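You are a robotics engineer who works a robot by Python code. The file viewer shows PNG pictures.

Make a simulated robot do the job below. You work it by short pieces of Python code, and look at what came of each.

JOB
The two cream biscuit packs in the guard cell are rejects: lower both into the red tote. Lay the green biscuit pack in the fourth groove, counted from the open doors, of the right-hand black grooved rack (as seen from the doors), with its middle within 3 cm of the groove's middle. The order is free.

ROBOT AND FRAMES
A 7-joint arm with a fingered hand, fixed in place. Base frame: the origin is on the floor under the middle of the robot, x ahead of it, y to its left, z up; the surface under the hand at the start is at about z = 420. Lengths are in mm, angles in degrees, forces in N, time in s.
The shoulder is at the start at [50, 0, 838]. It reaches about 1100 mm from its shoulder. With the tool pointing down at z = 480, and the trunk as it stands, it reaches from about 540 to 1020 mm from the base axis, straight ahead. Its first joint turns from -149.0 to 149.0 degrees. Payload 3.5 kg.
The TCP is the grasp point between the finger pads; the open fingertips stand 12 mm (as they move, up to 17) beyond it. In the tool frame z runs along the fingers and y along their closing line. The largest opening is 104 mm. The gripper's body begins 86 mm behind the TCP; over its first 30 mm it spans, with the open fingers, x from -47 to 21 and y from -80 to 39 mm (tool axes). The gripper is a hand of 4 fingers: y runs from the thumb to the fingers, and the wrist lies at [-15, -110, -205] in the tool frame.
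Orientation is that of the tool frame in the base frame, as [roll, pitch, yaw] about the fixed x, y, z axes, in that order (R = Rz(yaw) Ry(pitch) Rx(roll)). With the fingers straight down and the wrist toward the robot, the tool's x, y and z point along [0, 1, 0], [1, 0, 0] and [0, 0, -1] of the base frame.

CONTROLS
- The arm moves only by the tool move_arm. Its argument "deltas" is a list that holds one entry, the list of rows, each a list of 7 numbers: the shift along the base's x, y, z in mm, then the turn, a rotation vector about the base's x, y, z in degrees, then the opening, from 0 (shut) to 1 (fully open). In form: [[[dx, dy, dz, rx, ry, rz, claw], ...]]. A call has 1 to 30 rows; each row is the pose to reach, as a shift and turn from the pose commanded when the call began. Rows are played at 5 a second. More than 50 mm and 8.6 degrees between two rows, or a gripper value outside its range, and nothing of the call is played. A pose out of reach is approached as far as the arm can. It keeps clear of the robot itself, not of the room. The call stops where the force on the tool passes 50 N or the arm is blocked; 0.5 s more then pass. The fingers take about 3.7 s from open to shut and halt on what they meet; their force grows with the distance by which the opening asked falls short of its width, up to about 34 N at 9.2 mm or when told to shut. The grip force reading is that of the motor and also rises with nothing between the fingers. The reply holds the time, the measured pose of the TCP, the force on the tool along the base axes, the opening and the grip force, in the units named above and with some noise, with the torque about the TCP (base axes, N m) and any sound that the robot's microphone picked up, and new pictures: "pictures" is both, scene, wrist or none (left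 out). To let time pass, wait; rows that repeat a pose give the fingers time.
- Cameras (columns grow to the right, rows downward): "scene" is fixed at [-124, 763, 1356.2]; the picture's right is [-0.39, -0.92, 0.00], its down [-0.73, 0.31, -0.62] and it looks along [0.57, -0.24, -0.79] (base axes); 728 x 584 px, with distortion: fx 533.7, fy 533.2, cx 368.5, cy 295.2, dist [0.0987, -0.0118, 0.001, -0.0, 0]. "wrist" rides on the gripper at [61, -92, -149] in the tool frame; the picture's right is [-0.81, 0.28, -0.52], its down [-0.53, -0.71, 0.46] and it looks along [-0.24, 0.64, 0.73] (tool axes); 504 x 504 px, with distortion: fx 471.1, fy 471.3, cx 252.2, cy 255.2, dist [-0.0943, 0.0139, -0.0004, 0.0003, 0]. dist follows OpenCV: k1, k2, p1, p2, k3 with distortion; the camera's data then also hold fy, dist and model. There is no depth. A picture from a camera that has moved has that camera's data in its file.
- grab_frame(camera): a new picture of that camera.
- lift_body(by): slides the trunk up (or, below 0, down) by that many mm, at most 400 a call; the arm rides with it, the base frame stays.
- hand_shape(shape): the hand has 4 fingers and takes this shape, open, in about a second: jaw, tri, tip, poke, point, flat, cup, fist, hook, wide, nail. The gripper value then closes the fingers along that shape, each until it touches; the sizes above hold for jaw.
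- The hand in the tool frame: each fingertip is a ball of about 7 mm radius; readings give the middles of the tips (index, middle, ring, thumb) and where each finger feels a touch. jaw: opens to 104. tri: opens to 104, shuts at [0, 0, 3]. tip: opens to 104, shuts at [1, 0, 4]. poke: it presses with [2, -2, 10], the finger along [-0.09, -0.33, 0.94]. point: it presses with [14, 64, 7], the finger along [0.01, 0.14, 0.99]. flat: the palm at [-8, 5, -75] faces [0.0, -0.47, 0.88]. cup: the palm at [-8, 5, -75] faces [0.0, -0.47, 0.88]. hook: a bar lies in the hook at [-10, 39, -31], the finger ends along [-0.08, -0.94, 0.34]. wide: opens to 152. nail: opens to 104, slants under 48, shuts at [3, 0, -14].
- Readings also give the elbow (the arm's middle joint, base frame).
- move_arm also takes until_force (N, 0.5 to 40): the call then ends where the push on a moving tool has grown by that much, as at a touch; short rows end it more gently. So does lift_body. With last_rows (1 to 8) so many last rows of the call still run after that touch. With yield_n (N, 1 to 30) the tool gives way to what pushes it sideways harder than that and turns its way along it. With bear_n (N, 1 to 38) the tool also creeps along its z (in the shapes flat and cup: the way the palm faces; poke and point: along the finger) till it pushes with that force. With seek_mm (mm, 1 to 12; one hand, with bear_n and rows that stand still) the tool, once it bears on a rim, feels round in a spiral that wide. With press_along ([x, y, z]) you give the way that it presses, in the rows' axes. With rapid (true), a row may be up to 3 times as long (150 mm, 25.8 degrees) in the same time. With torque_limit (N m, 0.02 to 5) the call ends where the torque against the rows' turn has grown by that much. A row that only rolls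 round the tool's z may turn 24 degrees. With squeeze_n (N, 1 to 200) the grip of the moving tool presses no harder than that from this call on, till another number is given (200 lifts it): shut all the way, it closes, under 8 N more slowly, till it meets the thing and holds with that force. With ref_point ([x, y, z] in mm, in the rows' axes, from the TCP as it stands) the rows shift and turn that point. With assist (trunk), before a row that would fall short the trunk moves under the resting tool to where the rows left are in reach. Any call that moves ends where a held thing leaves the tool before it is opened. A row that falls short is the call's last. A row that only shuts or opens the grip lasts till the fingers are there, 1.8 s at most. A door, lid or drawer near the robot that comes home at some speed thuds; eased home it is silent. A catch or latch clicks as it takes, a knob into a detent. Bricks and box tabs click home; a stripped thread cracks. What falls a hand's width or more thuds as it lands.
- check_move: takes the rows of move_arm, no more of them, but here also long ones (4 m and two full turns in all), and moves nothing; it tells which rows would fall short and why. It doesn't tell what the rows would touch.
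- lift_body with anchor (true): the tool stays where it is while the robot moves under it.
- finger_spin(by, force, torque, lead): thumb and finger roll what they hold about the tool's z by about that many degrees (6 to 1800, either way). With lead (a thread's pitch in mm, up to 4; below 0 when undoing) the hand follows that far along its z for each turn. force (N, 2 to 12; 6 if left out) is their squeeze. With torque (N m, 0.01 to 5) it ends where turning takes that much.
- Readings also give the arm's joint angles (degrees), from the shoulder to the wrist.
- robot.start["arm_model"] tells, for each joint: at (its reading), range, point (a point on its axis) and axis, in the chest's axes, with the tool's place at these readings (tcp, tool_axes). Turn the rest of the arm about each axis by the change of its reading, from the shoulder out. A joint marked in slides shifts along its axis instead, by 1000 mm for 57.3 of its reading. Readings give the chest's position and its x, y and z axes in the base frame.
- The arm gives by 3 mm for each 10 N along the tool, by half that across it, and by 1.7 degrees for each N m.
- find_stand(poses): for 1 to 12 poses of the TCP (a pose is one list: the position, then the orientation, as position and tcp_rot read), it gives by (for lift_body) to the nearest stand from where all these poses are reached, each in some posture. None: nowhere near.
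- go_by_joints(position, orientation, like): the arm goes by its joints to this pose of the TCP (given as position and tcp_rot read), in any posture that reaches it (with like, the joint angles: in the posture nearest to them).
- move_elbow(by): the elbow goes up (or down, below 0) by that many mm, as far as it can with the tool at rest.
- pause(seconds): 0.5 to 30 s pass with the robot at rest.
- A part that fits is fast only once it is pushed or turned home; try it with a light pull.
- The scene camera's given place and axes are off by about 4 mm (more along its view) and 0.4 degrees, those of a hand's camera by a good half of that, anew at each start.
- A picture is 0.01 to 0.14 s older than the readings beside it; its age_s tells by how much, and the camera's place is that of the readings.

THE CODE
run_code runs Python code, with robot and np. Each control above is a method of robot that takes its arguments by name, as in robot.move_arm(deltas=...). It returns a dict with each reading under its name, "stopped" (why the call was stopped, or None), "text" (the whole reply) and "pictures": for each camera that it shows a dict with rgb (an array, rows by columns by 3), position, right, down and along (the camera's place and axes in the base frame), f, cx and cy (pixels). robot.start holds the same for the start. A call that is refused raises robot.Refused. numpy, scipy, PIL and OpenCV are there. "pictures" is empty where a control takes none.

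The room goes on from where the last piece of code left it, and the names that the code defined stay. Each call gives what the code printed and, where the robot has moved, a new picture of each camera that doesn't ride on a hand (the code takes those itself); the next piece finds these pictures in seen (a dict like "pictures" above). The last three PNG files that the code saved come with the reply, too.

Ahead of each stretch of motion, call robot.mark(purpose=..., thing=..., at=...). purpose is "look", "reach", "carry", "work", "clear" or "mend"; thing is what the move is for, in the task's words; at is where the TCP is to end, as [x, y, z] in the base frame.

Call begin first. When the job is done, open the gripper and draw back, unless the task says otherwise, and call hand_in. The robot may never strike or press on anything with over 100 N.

Request:
begin()

```text
The code runs in /workdir/runs/start0.
clock: 0.0
position: [123.4, 522.2, 888.3]
tcp_rot: [179.8, 0.1, 90.0]
ft_force: [-0.4, 0.8, 0.8]
wrist_torque: [-0.01, 0.02, 0.01]
width: 103.7
finger_force: 0.1
shape: jaw
fingertips: [[6.4, 57.5, 2.8], [-10.9, 59.1, 3.8], [-27.9, 58.7, 0.3], [-0.3, -58.9, 2.1]]
joint angles: [-94.1, 116.7, 5.1, 4.6, -40.9, -113.4, 76.1]
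elbow: [18.5, 416.0, 1049.4]
trunk travel left (down, up): [-323.0, 387.0]
chest position: [-1.0, 1.4, 838.1]
chest axes: [[1.0, 0.0004, 0.0011], [-0.0004, 1.0, -0.0012], [-0.0011, 0.0012, 1.0]]
at 0 s; pictures: scene
```

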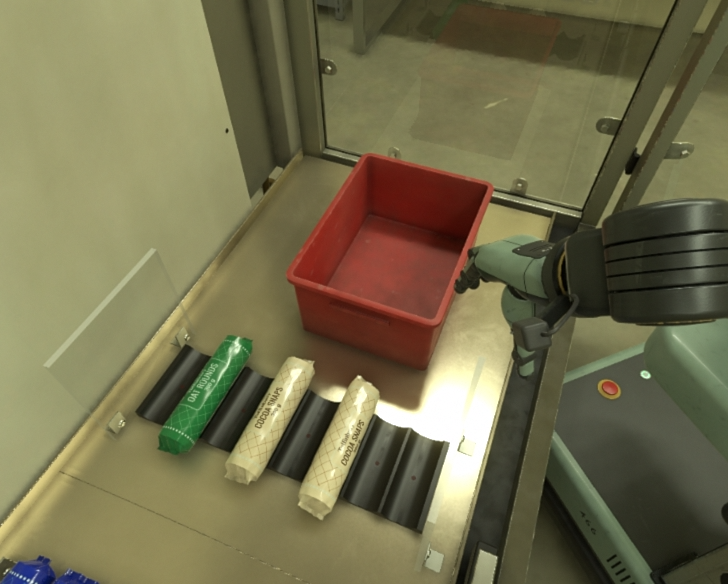

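```python
from PIL import Image
import json
s=robot.start
for k,v in s.items():
    if k not in('pictures',): print(k, v)
for c in ['scene','wrist']:
    r=robot.grab_frame(camera=c)
    p=r['pictures'][c]
    print({k:(v if k!='rgb' else v.shape) for k,v in p.items()})
    im=Image.fromarray(p['rgb']); im=im.resize((im.width*2,im.height*2),Image.LANCZOS); im.save(c+'0.png')
    globals()[c+'0']=p
```

```text
stopped None
text clock: 0.0
position: [123.4, 522.2, 888.3]
tcp_rot: [179.8, 0.1, 90.0]
ft_force: [-0.4, 0.8, 0.8]
wrist_torque: [-0.01, 0.02, 0.01]
width: 103.7
finger_force: 0.1
shape: jaw
fingertips: [[6.4, 57.5, 2.8], [-10.9, 59.1, 3.8], [-27.9, 58.7, 0.3], [-0.3, -58.9, 2.1]]
joint angles: [-94.1, 116.7, 5.1, 4.6, -40.9, -113.4, 76.1]
elbow: [18.5, 416.0, 1049.4]
trunk travel left (down, up): [-323.0, 387.0]
chest position: [-1.0, 1.4, 838.1]
chest axes: [[1.0, 0.0004, 0.0011], [-0.0004, 1.0, -0.0012], [-0.0011, 0.0012, 1.0]]
clock 0.0
position [123.4, 522.2, 888.3]
tcp_rot [179.8, 0.1, 90.0]
ft_force [-0.4, 0.8, 0.8]
wrist_torque [-0.01, 0.02, 0.01]
width 103.7
finger_force 0.1
shape jaw
fingertips [[6.4, 57.5, 2.8], [-10.9, 59.1, 3.8], [-27.9, 58.7, 0.3], [-0.3, -58.9, 2.1]]
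joint angles [-94.1, 116.7, 5.1, 4.6, -40.9, -113.4, 76.1]
elbow [18.5, 416.0, 1049.4]
trunk travel left (down, up) [-323.0, 387.0]
chest position [-1.0, 1.4, 838.1]
chest axes [[1.0, 0.0004, 0.0011], [-0.0004, 1.0, -0.0012], [-0.0011, 0.0012, 1.0]]
arm_model {'at': [-94.11, 116.72, 5.06, 4.57, -40.85, -113.42, 76.15], 'range': [[-147.0, 147.0], [38.0, 138.0], [0.0, 14.0], [0.0, 14.0], [-164.0, 164.0], [-115.0, 115.0], [-172.0, 172.0]], 'point': [[50.8, -0.8, -129.4], [50.9, -1.0, 0.6], [27.5, 327.0, 166.6], [21.2, 415.8, 211.6], [21.2, 415.8, 211.6], [14.8, 504.9, 256.7], [53.9, 504.9, 204.7]], 'axis': [[-0.0011, 0.0012, -1.0], [0.9974, 0.0717, -0.001], [-0.0635, 0.8904, 0.4508], [-0.0635, 0.8904, 0.4508], [-0.0635, 0.8904, 0.4508], [0.7762, -0.2398, 0.5831], [0.6009, 0.0012, -0.7993]], 'slides': [False, False, True, True, False, False, False], 'tcp': [125.0, 520.2, 51.3], 'tool_axes': [[-0.0004, 1.0, 0.0012], [1.0, 0.0004, -0.0012], [-0.0012, 0.0012, -1.0]]}
{'position': array([-124. ,  763. , 1356.2]), 'right': array([-0.3918, -0.92  ,  0.    ]), 'down': array([-0.7251,  0.3088, -0.6156]), 'along': array([ 0.5664, -0.2412, -0.7881]), 'f': 533.7, 'cx': 368.5, 'cy': 295.2, 'fy': 533.2, 'dist': array([ 0.0987, -0.0118,  0.001 , -0.    ,  0.    ]), 'model': 'radial', 'age_s': 0.091, 'rgb': (584, 728, 3)}
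{'position': array([  29.9,  583.9, 1036.4]), 'right': array([ 0.2757, -0.8094,  0.5185]), 'down': array([-0.7129, -0.534 , -0.4546]), 'along': array([ 0.6448, -0.2443, -0.7242]), 'f': 471.1, 'cx': 252.2, 'cy': 255.2, 'fy': 471.3, 'dist': array([-0.0943,  0.0139, -0.0004,  0.0003,  0.    ]), 'model': 'radial', 'age_s': 0.1, 'rgb': (504, 504, 3)}
at 0 s; pictures: scene0.png, wrist0.png
```

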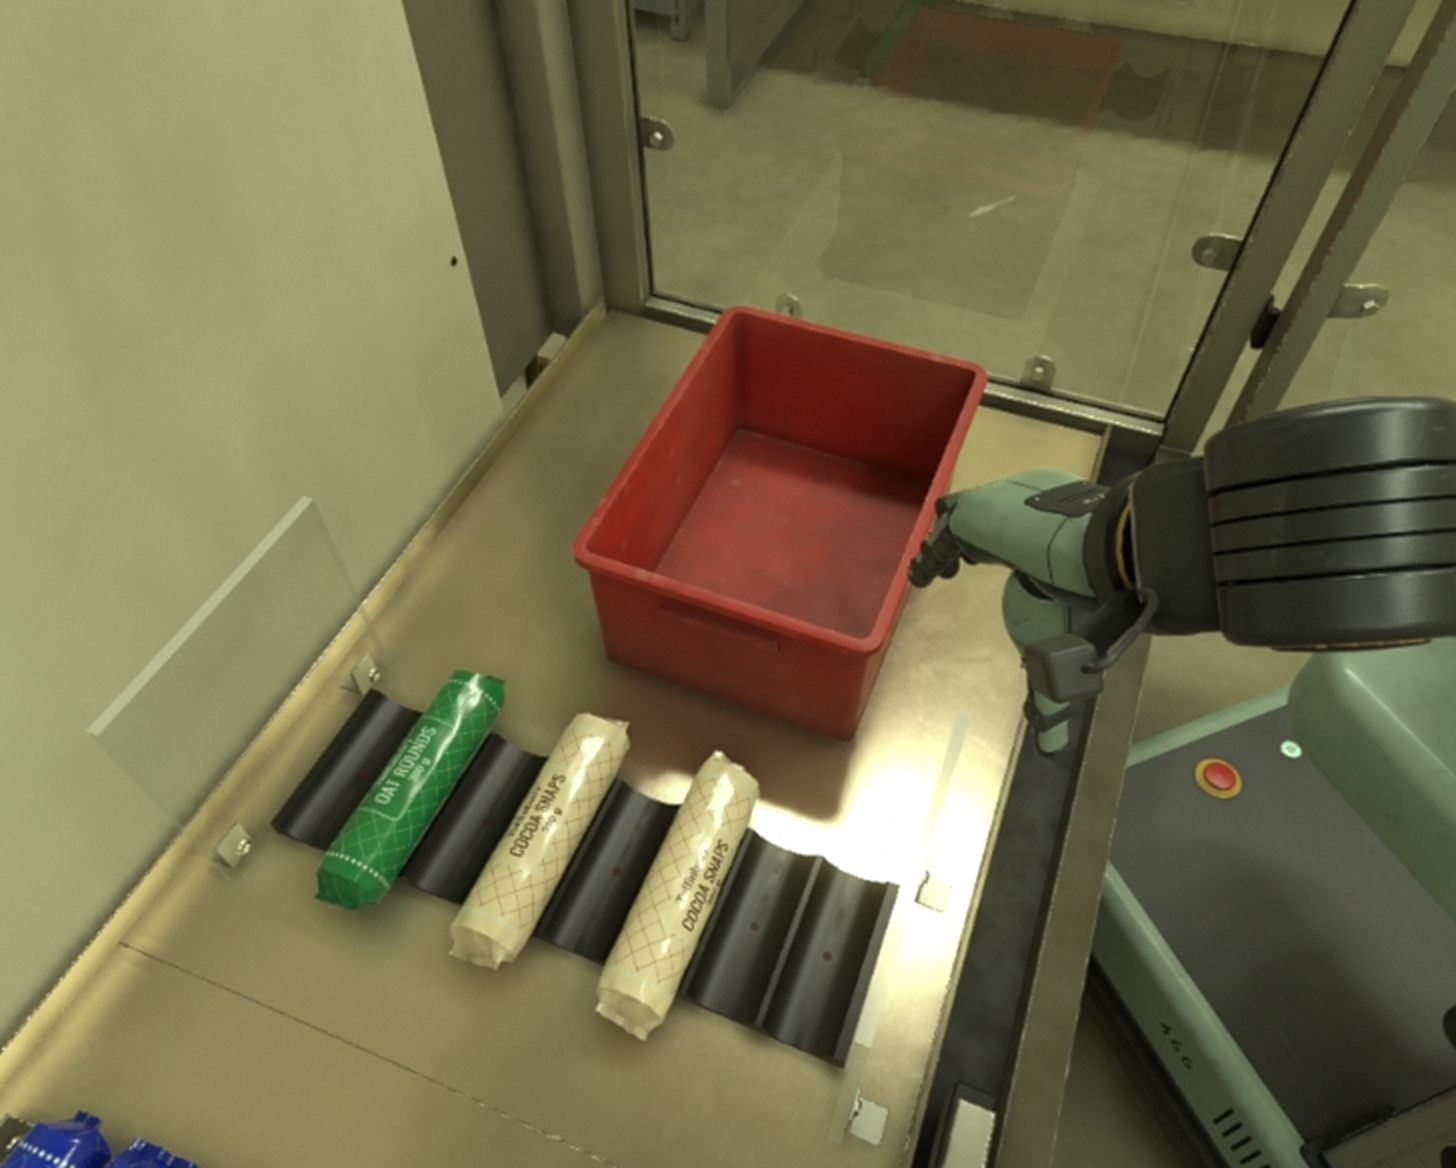

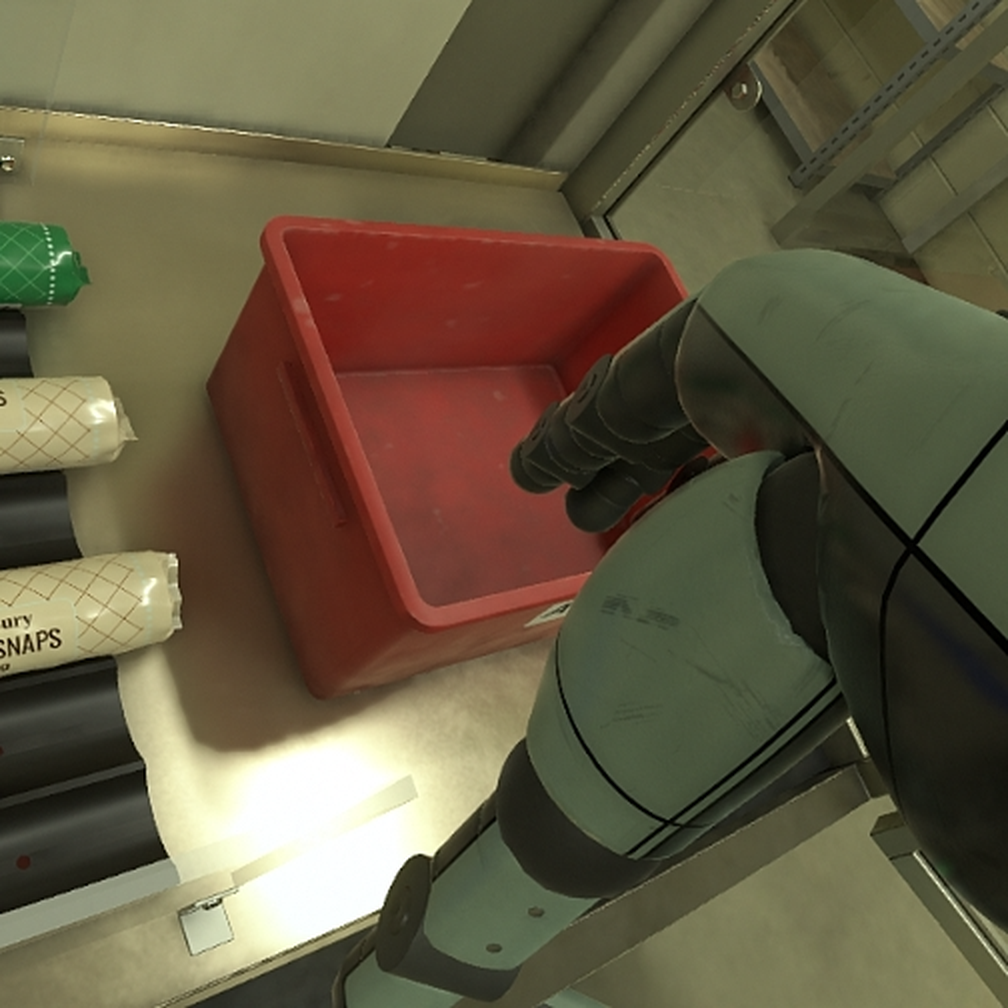

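```python
import cv2
from PIL import ImageDraw
from scipy.spatial.transform import Rotation as Rot
np.set_printoptions(precision=1,suppress=True,linewidth=150)
def K(p): return np.array([[p['f'],0,p['cx']],[0,p['fy'],p['cy']],[0,0,1.]])
def Rc(p): return np.array([p['right'],p['down'],p['along']])
def ray(p,u,v):
    n=cv2.undistortPoints(np.array([[[u,v]]],float),K(p),np.array(p['dist'],float))[0,0]
    d=Rc(p).T@np.array([n[0],n[1],1]); return np.array(p['position'],float),d/np.linalg.norm(d)
def onz(p,u,v,z):
    o,d=ray(p,u,v); return o+d*(z-o[2])/d[2]
def proj(p,X):
    X=np.atleast_2d(np.array(X,float)); c=(X-p['position'])@Rc(p).T
    return cv2.projectPoints(c,np.zeros(3),np.zeros(3),K(p),np.array(p['dist'],float))[0][:,0]
def tri(*obs):
    A=np.zeros((3,3));b=np.zeros(3);rs=[]
    for p,u,v in obs:
        o,d=ray(p,u,v);M=np.eye(3)-np.outer(d,d);A+=M;b+=M@o;rs.append((o,M))
    X=np.linalg.solve(A,b); return X,[round(float(np.linalg.norm(M@(X-o))),1) for o,M in rs]
def crop(p,box,name,sc=5,step=20,gamma=1.0,pts=None,lines=None):
    a=p['rgb'].astype(float)/255
    a=(a**gamma*255).astype(np.uint8)
    im=Image.fromarray(a).crop(box); im=im.resize((im.width*sc,im.height*sc),Image.BICUBIC)
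    d=ImageDraw.Draw(im)
    T=lambda u,v:((u-box[0]+.5)*sc,(v-box[1]+.5)*sc)
    if step:
      for u in range((box[0]//step+1)*step,box[2],step):
        d.text((T(u,0)[0]+2,0),str(u),fill=(0,255,255))
        for v in range((box[1]//step+1)*step,box[3],step):
            x,y=T(u,v); d.line([x-3,y,x+3,y],fill=(0,255,255)); d.line([x,y-3,x,y+3],fill=(0,255,255))
      for v in range((box[1]//step+1)*step,box[3],step): d.text((0,T(0,v)[1]),str(v),fill=(0,255,255))
    if pts is not None:
        for u,v in proj(p,pts):
            x,y=T(u,v); d.ellipse([x-3,y-3,x+3,y+3],outline=(255,0,255))
    if lines is not None:
        for L in lines:
            q=[T(u,v) for u,v in proj(p,L)]; d.line(q,fill=(255,0,255),width=1)
    im.save(name)
def avg(c,n=8):
    ps=[robot.grab_frame(camera=c)['pictures'][c] for i in range(n)]
    p=dict(ps[-1]); p['rgb']=np.mean([q['rgb'].astype(float) for q in ps],0).round().astype(np.uint8); return p
crop(scene0,(100,310,500,584),'a.png',sc=4,gamma=0.7)
crop(wrist0,(0,40,260,504),'b.png',sc=3,gamma=0.7)
crop(scene0,(260,130,520,390),'c.png',sc=5,gamma=0.7)
```

```text
at 0 s; pictures: a.png, b.png, c.png
```

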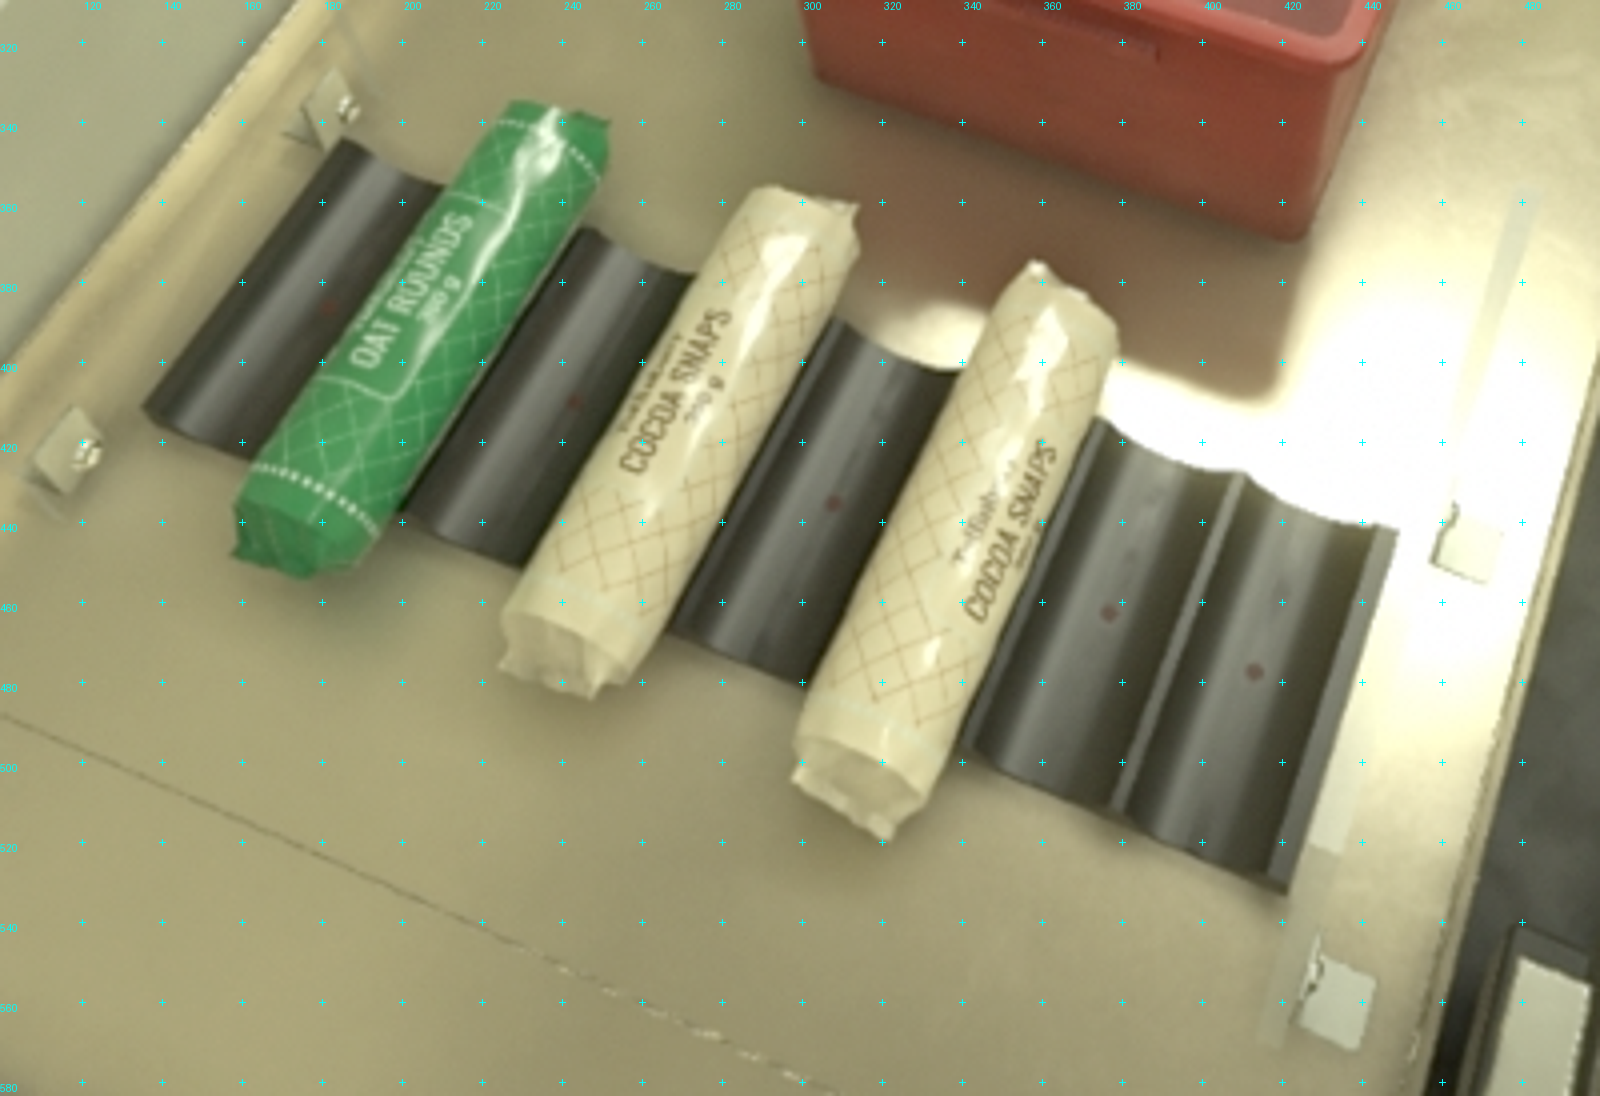

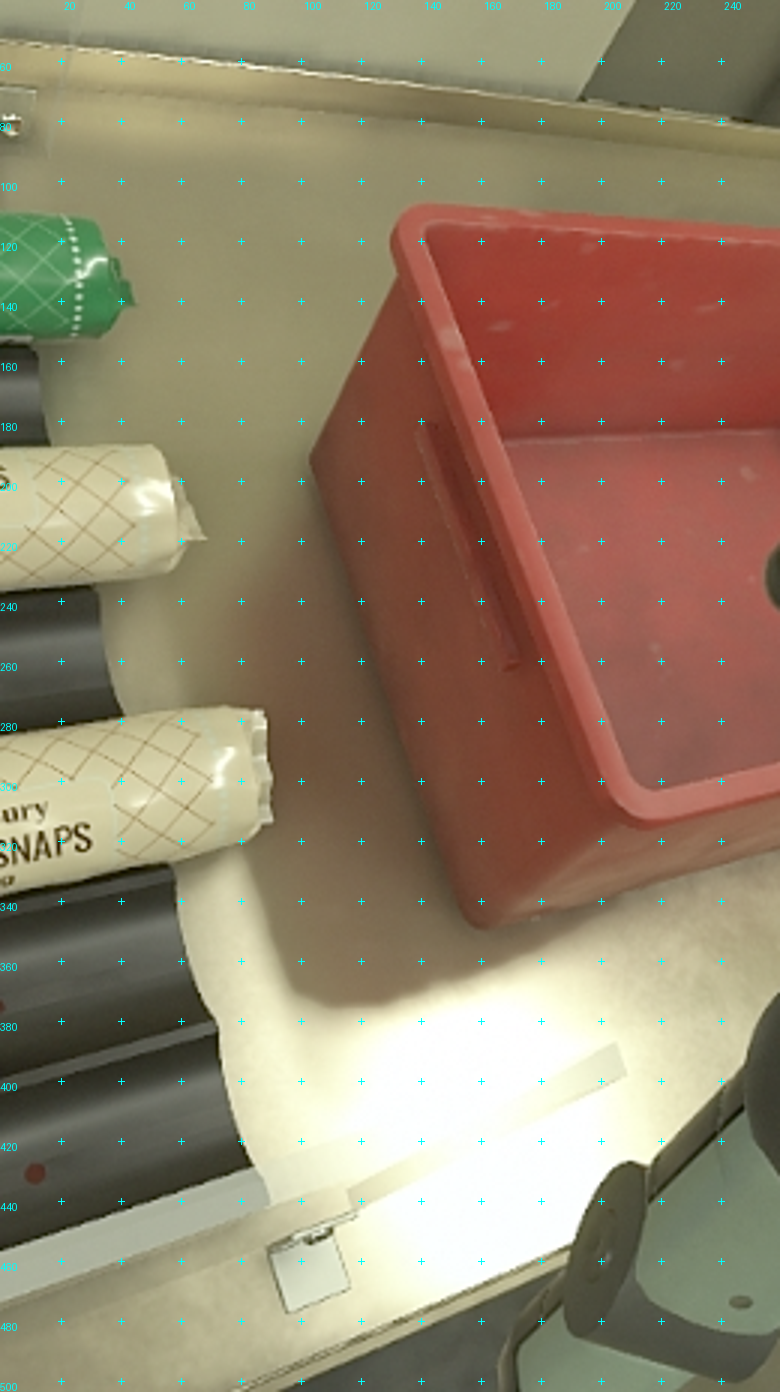

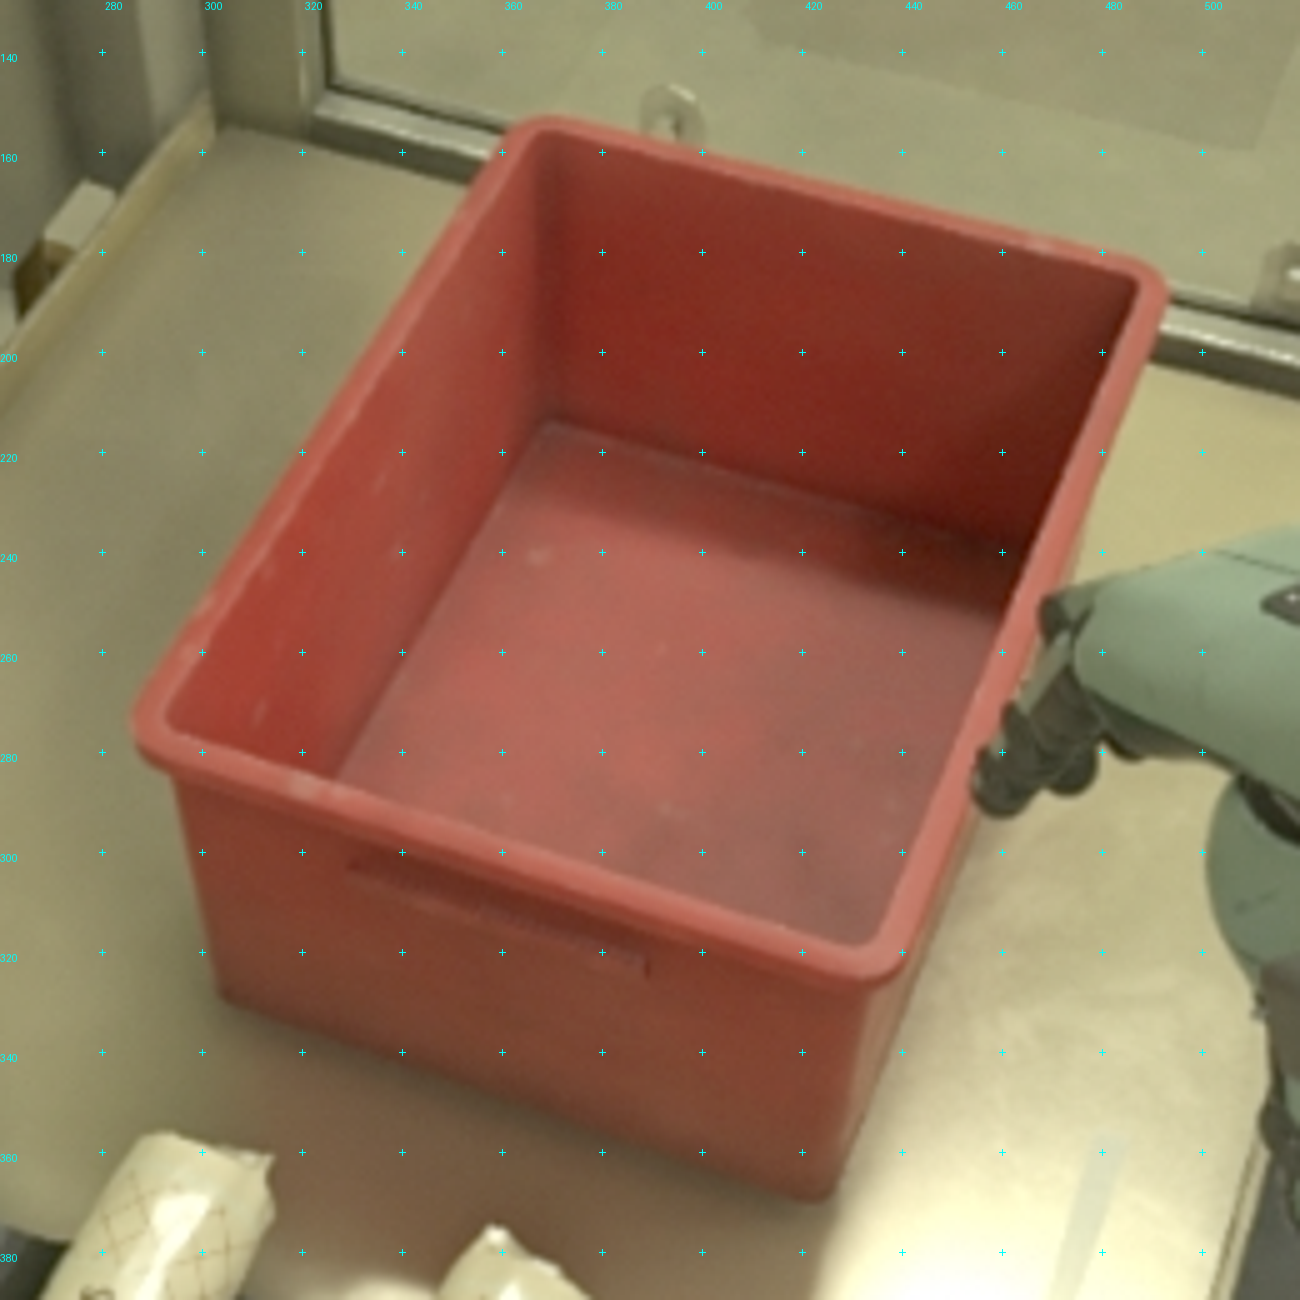

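```python
S,W=scene0,wrist0
P={'dot1':((413,477.5),(11.3,430.7)),
'ridge12':((409.5,427.5),(71.5,381)),
'rimNL_in':((292.5,274),(141.5,115)),
'rimNR_in':((434,318.3),(213.5,302)),
'rimFL_in':((368.5,155.5),(324,126)),
'botNL':((303.5,329),(103,193)),
'botNR':((424,369),(159,348)),
'floorFL':((369,214),(277,183)),
'spot':((367.3,240.5),(249.5,197.5)),
'tip5':((314,360),(68,219.5)),
'tipG':((251.7,339.5),(44.3,141)),
'tip3':((358.5,375),(87,276.5)),
'guardtop':((481.5,357),(206.5,392.5)),
'bracket':((471,455),(116.3,469.5)),
}
for k,(a,b) in P.items(): print(k,*tri((S,*a),(W,*b)))
for k,a in {'d1':(413,477.5),'d2':(376.5,462.7),'d4':(307.8,435.3),'d6':(243,410),'d8':(181.5,386.5)}.items():
    print(k,onz(S,*a,425),onz(S,*a,430))
```

```text
dot1 [136.3 573.3 465. ] [1.5, 1.5]
ridge12 [207.6 545.7 487.8] [0.9, 0.9]
rimNL_in [500.  646.7 619.6] [3.4, 3.4]
rimNR_in [285.5 476.4 665.2] [3.4, 3.4]
rimFL_in [760.1 393.8 614.6] [9.8, 9.8]
botNL [494.7 644.  449.9] [3.4, 3.4]
botNR [297.9 471.3 489.5] [0.7, 0.7]
floorFL [766. 385. 439.] [3.7, 3.7]
spot [679.1 426.4 444.1] [4.5, 4.5]
tip5 [387.5 654.4 499.4] [3.0, 3.0]
tipG [483.8 747.9 489.9] [2.9, 2.9]
tip3 [317.1 594.1 519.9] [1.1, 1.1]
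guardtop [153.7 486.2 760.6] [0.1, 0.1]
bracket [184.8 407.3 286.3] [3.4, 3.4]
d1 [146.5 564.1 425. ] [145.1 565.2 430. ]
d2 [194.6 612.  425. ] [192.9 612.8 430. ]
d4 [290. 707. 425.] [287.8 707.3 430. ]
d6 [385.7 802.3 425. ] [382.9 802.  430. ]
d8 [481.  897.2 425. ] [477.7 896.5 430. ]
at 0 s; pictures: none, as the robot has not moved
```

```python
S=avg('scene',10); W=avg('wrist',6)
def enh(p,lo,hi):
    q=dict(p); q['rgb']=(np.clip((p['rgb'].astype(float)-lo)/(hi-lo),0,1)*255).astype(np.uint8); return q
crop(enh(S,60,180),(30,230,230,460),'a.png',sc=5)
crop(enh(S,40,255),(390,330,590,584),'b.png',sc=5)
crop(S,(440,150,728,400),'c.png',sc=4,gamma=.7)
```

```text
at 0 s; pictures: a.png, b.png, c.png
```

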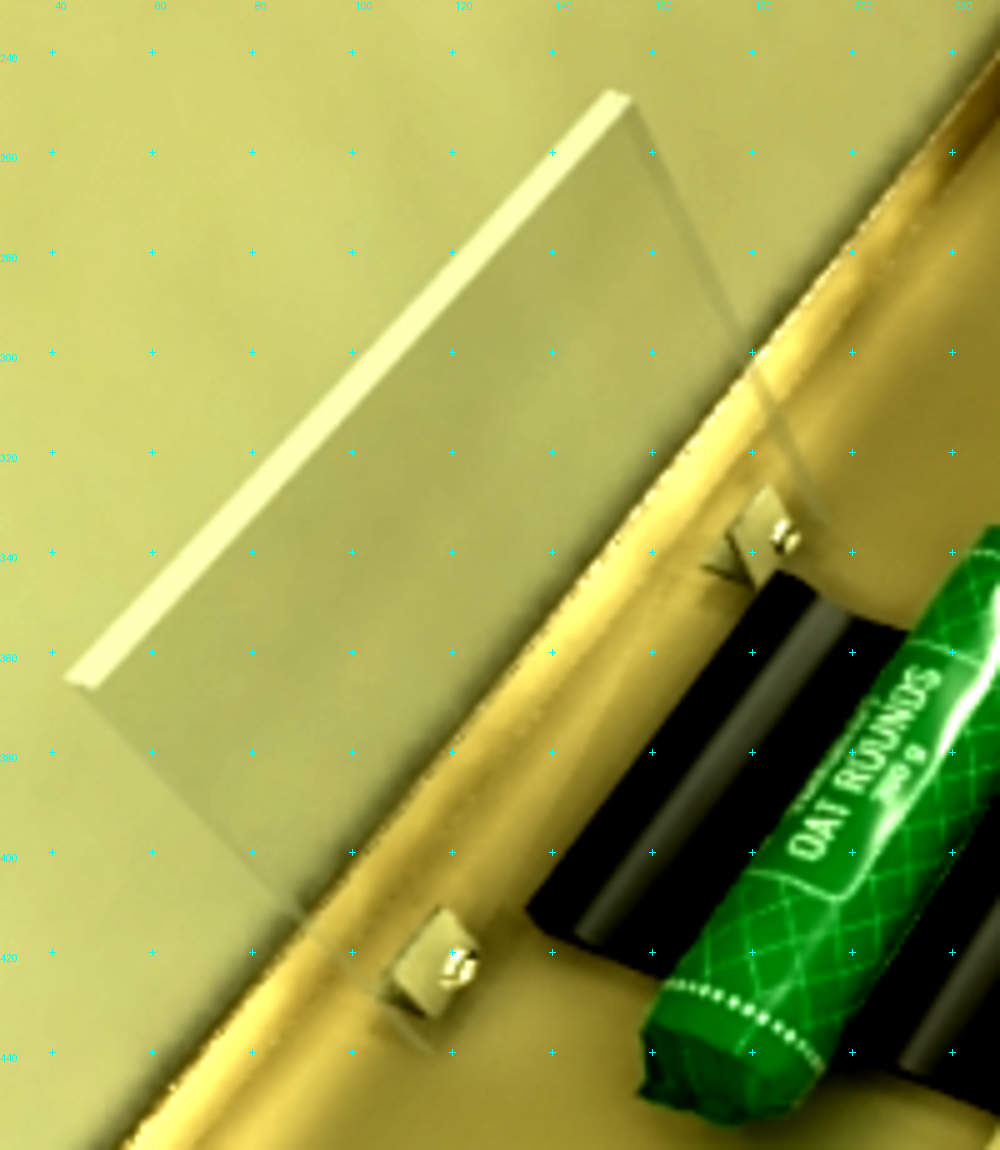

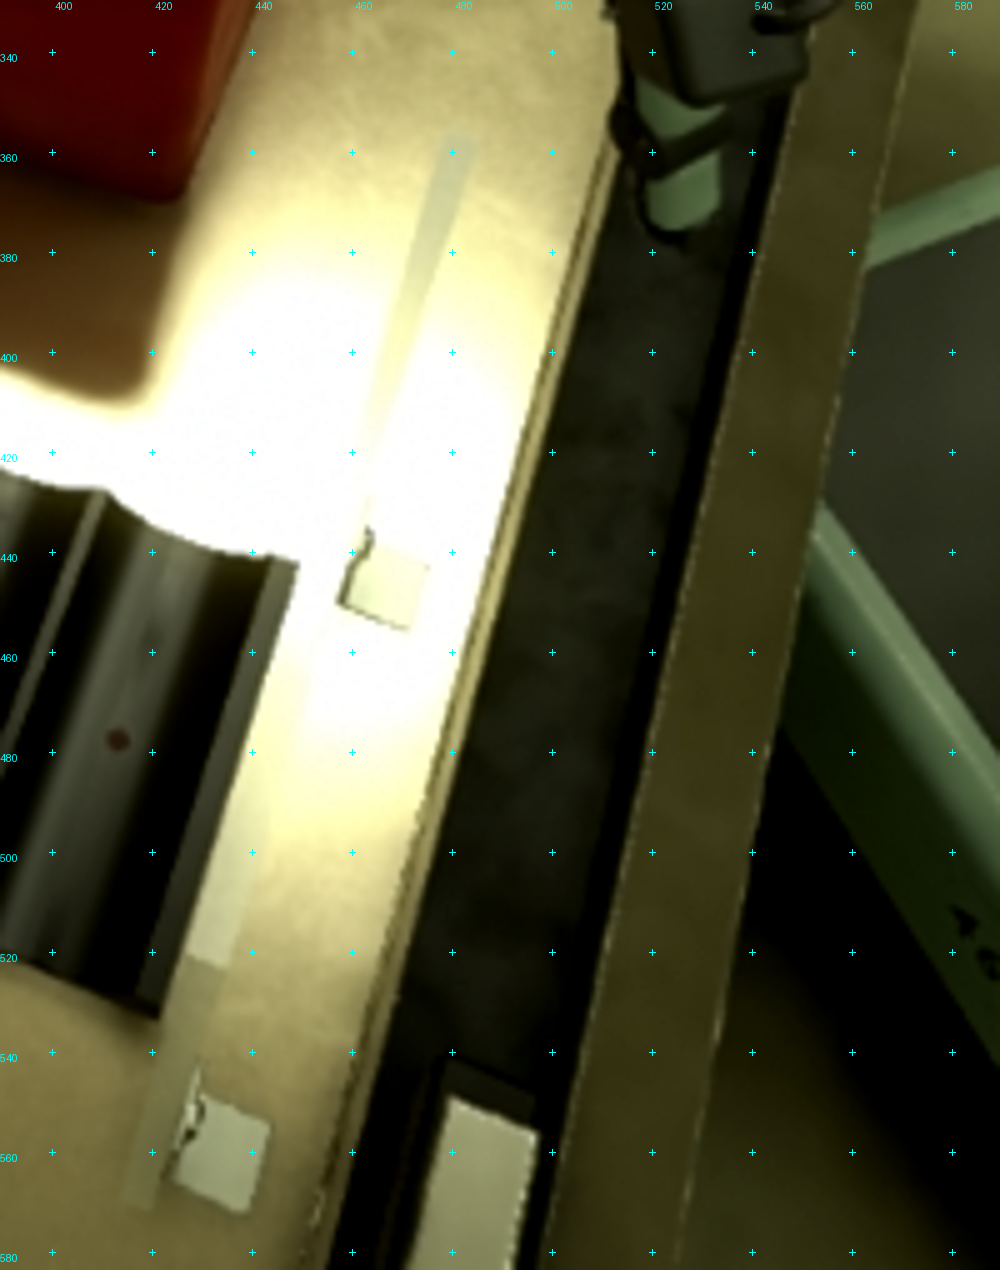

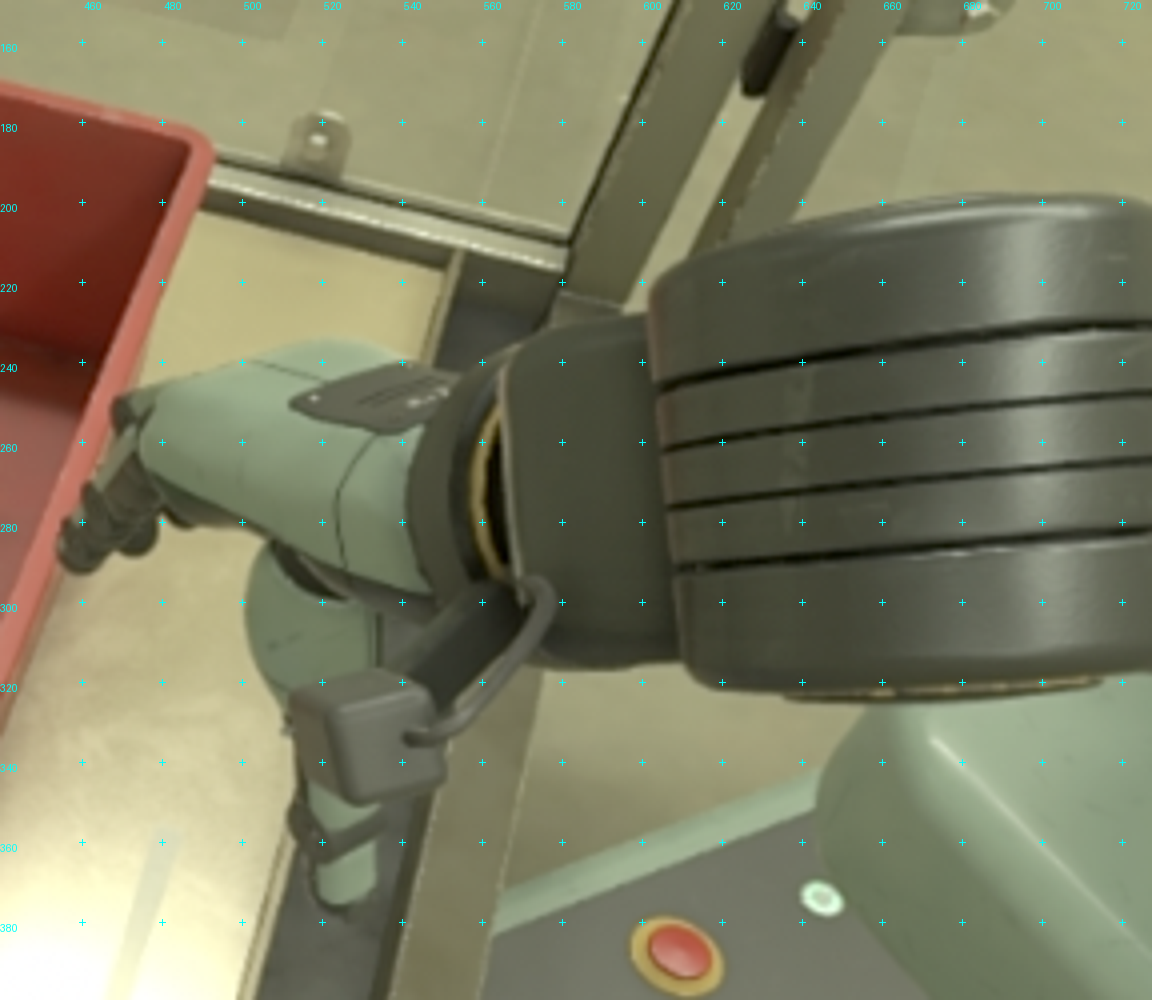

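```python
U=np.array([np.cos(np.radians(44.9)),np.sin(np.radians(44.9)),0]); V=np.array([U[1],-U[0],0]); Z=np.array([0,0,1.])
def cell(X): X=np.array(X); return np.array([X@U,X@V,X@Z]).T
def base(u,v,z): return u*U+v*V+z*Z
def height(p,bot,top,z0=420):
    B=onz(p,*bot,z0); o,d=ray(p,*top)
    t=((B-o)[:2]@d[:2])/(d[:2]@d[:2]); X=o+t*d; return cell(B),cell(X)
print('far guard',height(S,(116,440),(48,367.5)),height(S,(196,336),(156,249)))
print('near guard',height(S,(417,571),(431,522.5)))
for z in (600,620,650,680): print(z,cell(onz(S,431,522.5,z)),cell(onz(S,481.5,357,z)),cell(onz(W,206.5,392.5,z)))
print('tote',height(S,(303.5,329),(292,274)),height(S,(424,369),(435,320)),height(S,(369,214),(368.5,155.5),424))
for z in (580,590,600):
    print(z,[cell(onz(S,*a,z)) for a in [(292.5,274),(434,318.3),(486.5,186),(368.5,155.5)]],[cell(onz(W,*a,z)) for a in [(141.5,115),(213.5,302)]])
for k,a in {'d1':(413,477.5),'d2':(376.5,462.7),'d4':(307.8,435.3),'d6':(243,410),'d8':(181.5,386.5)}.items():
    print(k,cell(onz(S,*a,428)))
print('W dot',cell(onz(W,11.3,430.7,428)), 'W tote',cell(onz(W,103,193,420)),cell(onz(W,159,348,420)))
print('sill',[cell(onz(S,*a,420)) for a in [(548,350),(570,340),(500,584),(525,584),(580,223),(595,226)]])
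print('shoulder',cell([50,0,838]),'tcp',cell(s['position']),'cam',cell(S['position']))
def Rt(r): return Rot.from_euler('xyz',r['tcp_rot'],degrees=True).as_matrix()
tips=np.array(s['fingertips'])@Rt(s).T+s['position']; print(proj(S,tips),proj(S,W['position']),proj(W,tips))
for n,(a,b) in {'G':((166,447),(240,337)),'C5':((237,477),(303,359)),'C3':((310,510),(368,381))}.items():
    print(n,cell(onz(S,*a,457)),cell(onz(S,*b,457)))
```

```text
far guard (array([1021.7, -426.1,  420. ]), array([1022. , -427. ,  677.2])) (array([1017.2, -184.4,  420. ]), array([1016.9, -184. ,  684.3]))
near guard (array([ 450.6, -427. ,  420. ]), array([ 451.3, -427. ,  674.6]))
600 [ 451.3 -405.   600. ] [ 452.3 -130.2  600. ] [ 463.  -144.6  600. ]
620 [ 451.3 -410.9  620. ] [ 452.3 -143.4  620. ] [ 461.6 -155.9  620. ]
650 [ 451.3 -419.8  650. ] [ 452.2 -163.1  650. ] [ 459.6 -173.   650. ]
680 [ 451.3 -428.6  680. ] [ 452.2 -182.9  680. ] [ 457.6 -190.   680. ]
tote (array([818.6, -85.9, 420. ]), array([821.8, -88.1, 601.2])) (array([551.6, -82.4, 420. ]), array([546.2, -81.5, 591.1])) (array([819.9, 287.5, 424. ]), array([821. , 287. , 601.4]))
580 [array([831.3, -72.7, 580. ]), array([550.4, -70.6, 580. ]), array([553.5, 310.2, 580. ]), array([831.5, 312.9, 580. ])] [array([844.2, -82.4, 580. ]), array([561.2, -81.9, 580. ])]
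590 [array([826.4, -79.8, 590. ]), array([549.1, -77.8, 590. ]), array([552.2, 298.1, 590. ]), array([826.6, 300.8, 590. ])] [array([835.2, -89.2, 590. ]), array([558.4, -88.8, 590. ])]
600 [array([821.5, -87. , 600. ]), array([547.8, -85. , 600. ]), array([550.9, 286. , 600. ]), array([821.7, 288.7, 600. ])] [array([826.2, -96. , 600. ]), array([555.6, -95.6, 600. ])]
d1 [ 501.8 -297.2  428. ]
d2 [ 569.5 -297.2  428. ]
d4 [ 703.7 -297.2  428. ]
d6 [ 838.2 -297.1  428. ]
d8 [ 972.3 -297.1  428. ]
W dot [ 507.1 -304.   428. ] W tote [821.5 -96.1 420. ] [557.1 -90.1 420. ]
sill [array([332.8,  55.8, 420. ]), array([296.2,  97.2, 420. ]), array([ 328.3, -394.4,  420. ]), array([ 293.5, -379.4,  420. ]), array([329.9, 452. , 420. ]), array([295.4, 454.4, 420. ])]
shoulder [ 35.4  35.3 838. ] tcp [ 456.  -282.8  888.3] cam [ 450.7 -628.  1356.2]
[[454.3 291.8]
 [467.  286.6]
 [480.9 280.3]
 [517.4 374. ]] [[515.5 337.4]] [[269.9 234.6]
 [298.4 253. ]
 [330.1 269. ]
 [195.1 495.8]]
G [ 912.7 -414.5  457. ] [ 912.9 -171.9  457. ]
C5 [ 773.1 -415.4  457. ] [ 773.4 -171.2  457. ]
C3 [ 637.1 -418.   457. ] [ 637.7 -168.6  457. ]
at 0 s; pictures: none, as the robot has not moved
```

```python
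def onv(p,u_,v_,vv):
    o,d=ray(p,u_,v_); return cell(o+d*(vv-o@V)/(d@V))
def onu(p,u_,v_,uu):
    o,d=ray(p,u_,v_); return cell(o+d*(uu-o@U)/(d@U))
def ortho(p,z,ur,vr,name,sc=3,gamma=.7):
    us=np.arange(ur[1],ur[0],-1/sc); vs=np.arange(vr[0],vr[1],1/sc)
    uu,vv=np.meshgrid(us,vs,indexing='ij')
    X=uu[...,None]*U+vv[...,None]*V+z*Z
    c=(X-p['position'])@Rc(p).T; x=c[...,0]/c[...,2]; y=c[...,1]/c[...,2]; r2=x*x+y*y
    k1,k2,p1,p2,_=p['dist']; f=1+k1*r2+k2*r2*r2
    mx=(x*f+2*p1*x*y+p2*(r2+2*x*x))*p['f']+p['cx']; my=(y*f+p1*(r2+2*y*y)+2*p2*x*y)*p['fy']+p['cy']
    mx[c[...,2]<1]=-100
    a=cv2.remap(p['rgb'],mx.astype(np.float32),my.astype(np.float32),cv2.INTER_CUBIC)
    im=Image.fromarray(((a/255.)**gamma*255).astype(np.uint8)); d=ImageDraw.Draw(im)
    for u in range((ur[0]//20+1)*20,ur[1],20):
        y=(ur[1]-u)*sc; d.text((0,y),str(u),fill=(0,255,255))
        for v in range((vr[0]//20+1)*20,vr[1],20):
            x=(v-vr[0])*sc; d.line([x-3,y,x+3,y],fill=(0,255,255)); d.line([x,y-3,x,y+3],fill=(0,255,255))
    for v in range((vr[0]//20+1)*20,vr[1],20): d.text(((v-vr[0])*sc,0),str(v),fill=(0,255,255))
    im.save(name)
ortho(S,458,(440,1010),(-460,-130),'a.png',sc=2.5)
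crop(S,(255,400,460,550),'b.png',sc=7,step=10,gamma=.5)
print(cell(onz(S,421,533,420)),cell(onz(S,378,514,420)),cell(onz(S,266,468,420)))
```

```text
[ 461.7 -373.3  420. ] [ 536.9 -372.9  420. ] [ 747.4 -374.9  420. ]
at 0 s; pictures: a.png, b.png
```

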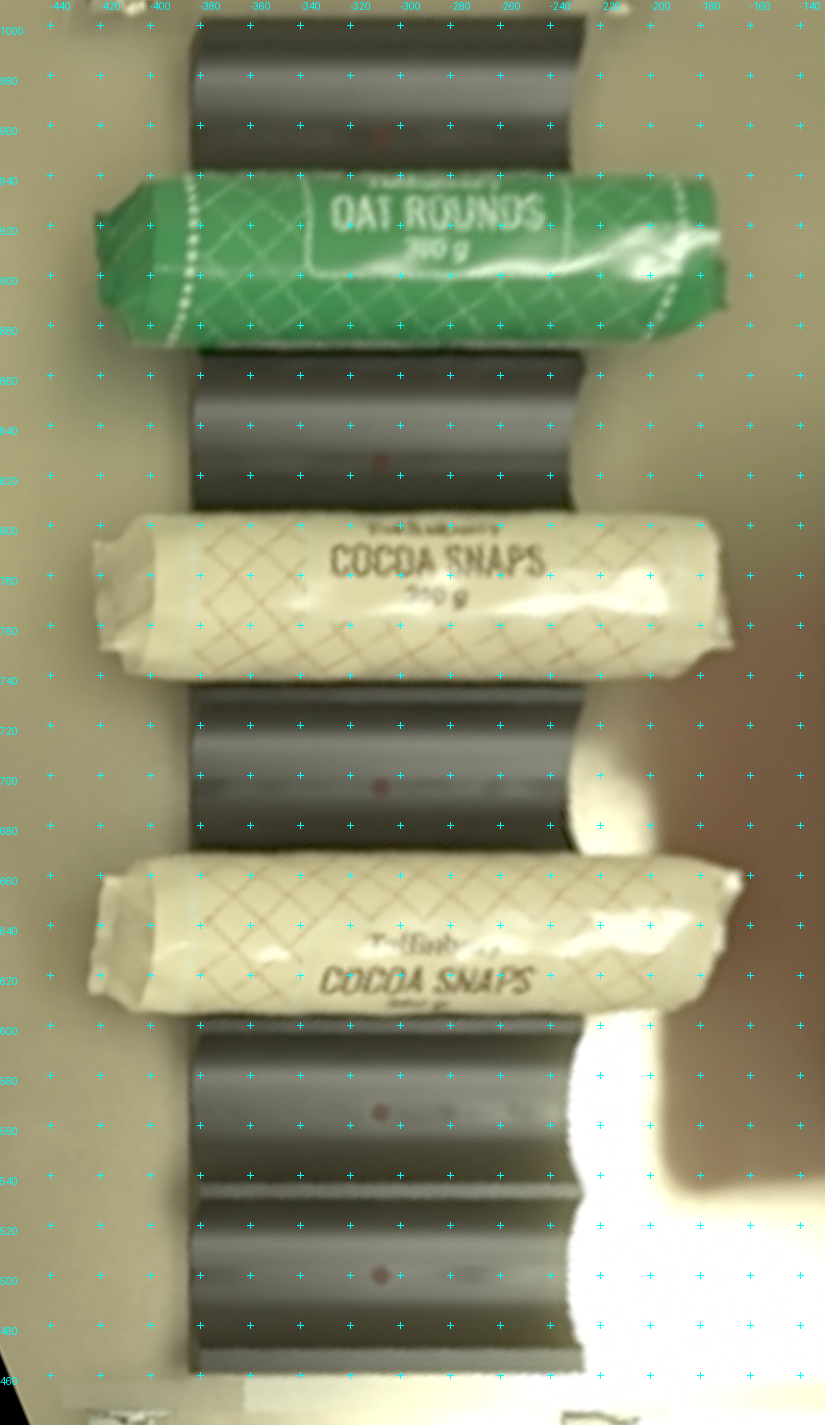

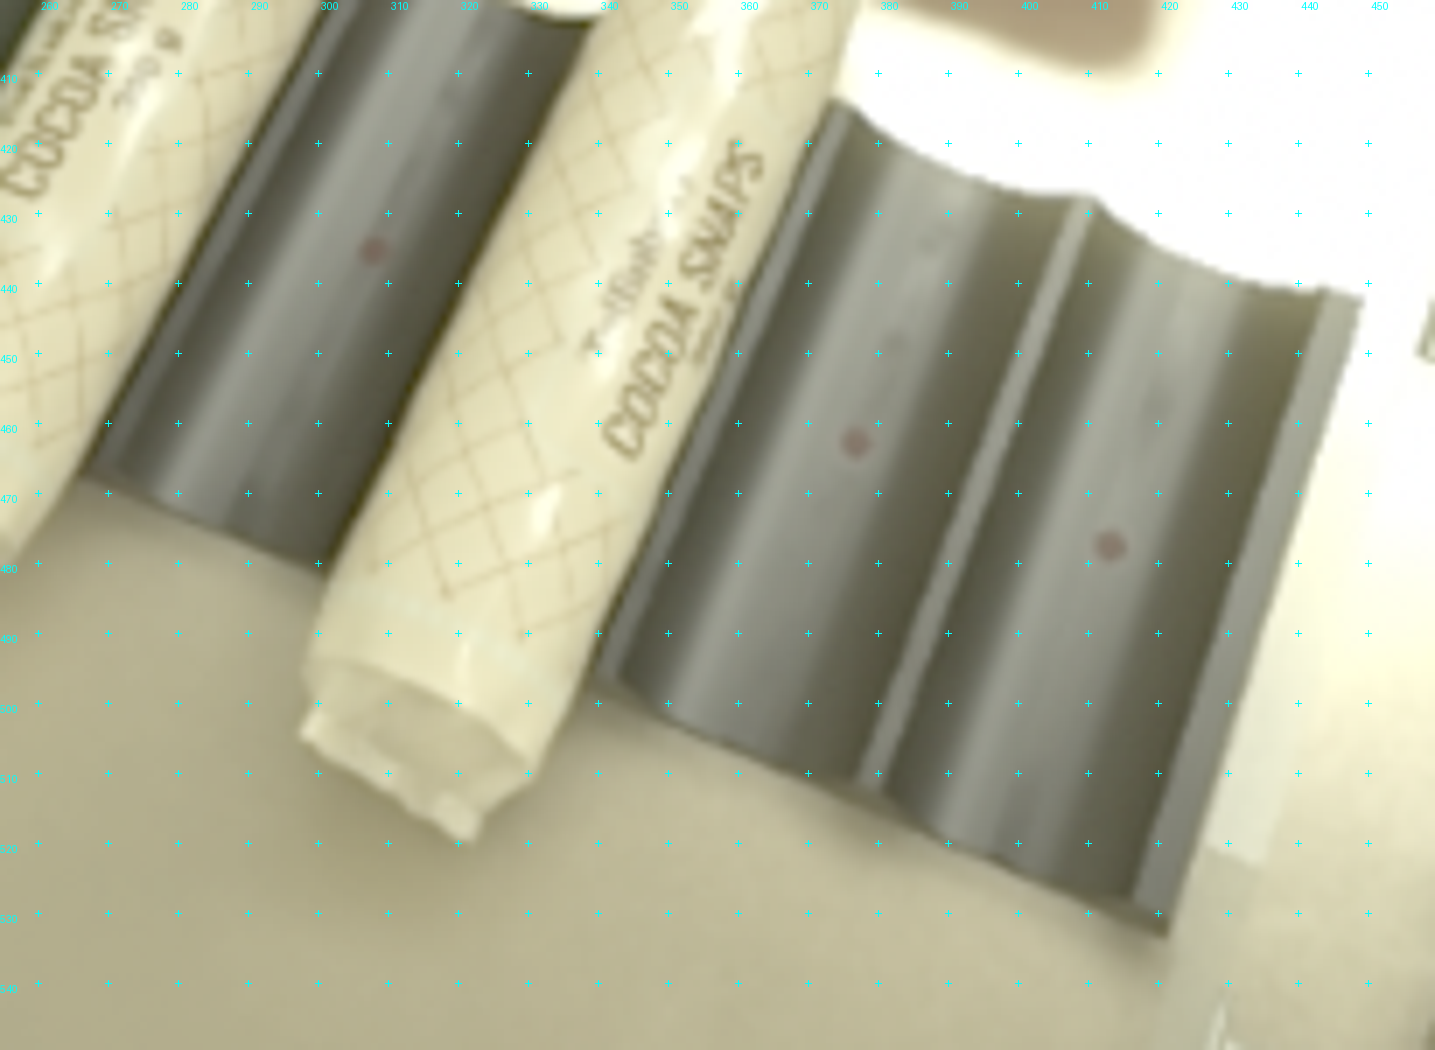

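```python
from scipy.spatial.transform import Slerp
from scipy.interpolate import PchipInterpolator
R0=np.array([-V,U,-Z]).T
def Rtilt(t):  # t>0: wrist moves away from the doors
    return Rot.from_rotvec(-V*np.radians(t)).as_matrix()@R0
print('wrist offset',cell(Rtilt(10)@np.array([-15,-110,-205])))
last=s; claw=1.0
def show(r):
    global last; last=r
    print('stopped',r['stopped'],'| t',r['clock'],'cell',cell(r['position']),'rot',r['tcp_rot'],'F',r['ft_force'],'T',r['wrist_torque'],'w',r['width'],'ff',r['finger_force'],'q',r['joint angles'],'chest',r['chest position'])
    for l in r['text'].split('\n'):
        if l.split(':')[0] not in ('clock','position','tcp_rot','ft_force','wrist_torque','width','finger_force','shape','joint angles','elbow','trunk travel left (down, up)','chest position','chest axes'): print('  ',l)
def path(wps,R1=None,c1=None,step=42,blend=40,rspan=(0,1),cspan=(0,1),start=None,ramp=3):
    st=start or last
    p0=np.array(st['position'],float); Ra=Rt(st)
    P=np.array([p0]+[base(*w) for w in wps]); L=np.r_[0,np.cumsum(np.linalg.norm(np.diff(P,axis=0),axis=1))]
    ss=np.linspace(0,L[-1],max(int(L[-1]),2)); Q=np.stack([np.interp(ss,L,P[:,i]) for i in range(3)],1)
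    if len(wps)>1:
        b=min(blend,len(Q)-1); E=np.vstack([2*Q[0]-Q[b:0:-1],Q,2*Q[-1]-Q[-2:-b-2:-1]])
        Q=np.stack([np.convolve(E[:,i],np.ones(2*b+1)/(2*b+1),'valid') for i in range(3)],1)
    L=np.r_[0,np.cumsum(np.linalg.norm(np.diff(Q,axis=0),axis=1))]
    rv=np.zeros(3) if R1 is None else np.degrees(Rot.from_matrix(R1@Ra.T).as_rotvec())
    for n in range(1,31):
        w=np.array([min(1,(i+1)/(ramp+.5),(n-i)/(ramp+.5)) for i in range(n)]); w/=w.sum()
        if w.max()*L[-1]<=step and w.max()*np.linalg.norm(rv)/(rspan[1]-rspan[0])<=7.5: break
    c1=claw if c1 is None else c1
    rows=[]
    for f in np.cumsum(w):
        q=np.array([np.interp(f*L[-1],L,Q[:,i]) for i in range(3)])-p0
        fr=np.clip((f-rspan[0])/(rspan[1]-rspan[0]),0,1); fc=np.clip((f-cspan[0])/(cspan[1]-cspan[0]),0,1)
        rows.append([float(x) for x in [*q,*(rv*fr),np.clip(claw+(c1-claw)*fc,0,1)]])
    return rows
def go(rows,**k):
    global claw
    r=robot.move_arm(deltas=[rows],**k); claw=rows[-1][6]; show(r); return r
def pose(c,t=0): return [float(x) for x in [*base(*c),*Rot.from_matrix(Rtilt(t)).as_euler('xyz',degrees=True)]]
print(robot.find_stand(poses=[pose((771,-298,458)),pose((637,-298,462),10),pose((740,100,458)),pose((650,100,458),12),pose((700,-100,700))])['text'])
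robot.mark(purpose='reach',thing='cream biscuit pack in the fifth groove',at=[float(x) for x in base(773,-298,460)])
r=robot.lift_body(by=300,anchor=True); show(r)
rows=path([(773,-298,575)],R0,0.92)
print(len(rows),robot.check_move(deltas=[rows])['text'])
```

```text
wrist offset [-72.7  15.  221. ]
by: -100.0
stopped None | t 5.0 cell [ 455.5 -281.7  886.9] rot [179.8, 0.1, 90.0] F [0.9, -0.2, 0.4] T [-0.03, -0.01, -0.02] w 103.7 ff 0.0 q [-94.1, 85.1, 3.4, 2.9, -37.0, -88.6, 96.2] chest [-1.2, 1.5, 1135.6]
   fingertips: [[6.4, 57.5, 2.8], [-10.9, 59.1, 3.8], [-27.9, 58.7, 0.3], [-0.3, -58.9, 2.1]]
14 would fall short: row 9, 10, 11, 12, 13, 14 (row 9: the arm would meet the robot's body; short by 15.0 mm and 1.0 degrees; the last pose is in reach with the trunk moved by -100.0 mm; with assist the robot looks for a place from which the rows are in reach)
fingertips at the last pose, as now bent (base frame): [[374.0, 802.0, 574.0], [387.0, 791.0, 573.0], [399.0, 779.0, 577.0], [296.0, 715.0, 575.0]]
at 5 s; pictures: scene
```

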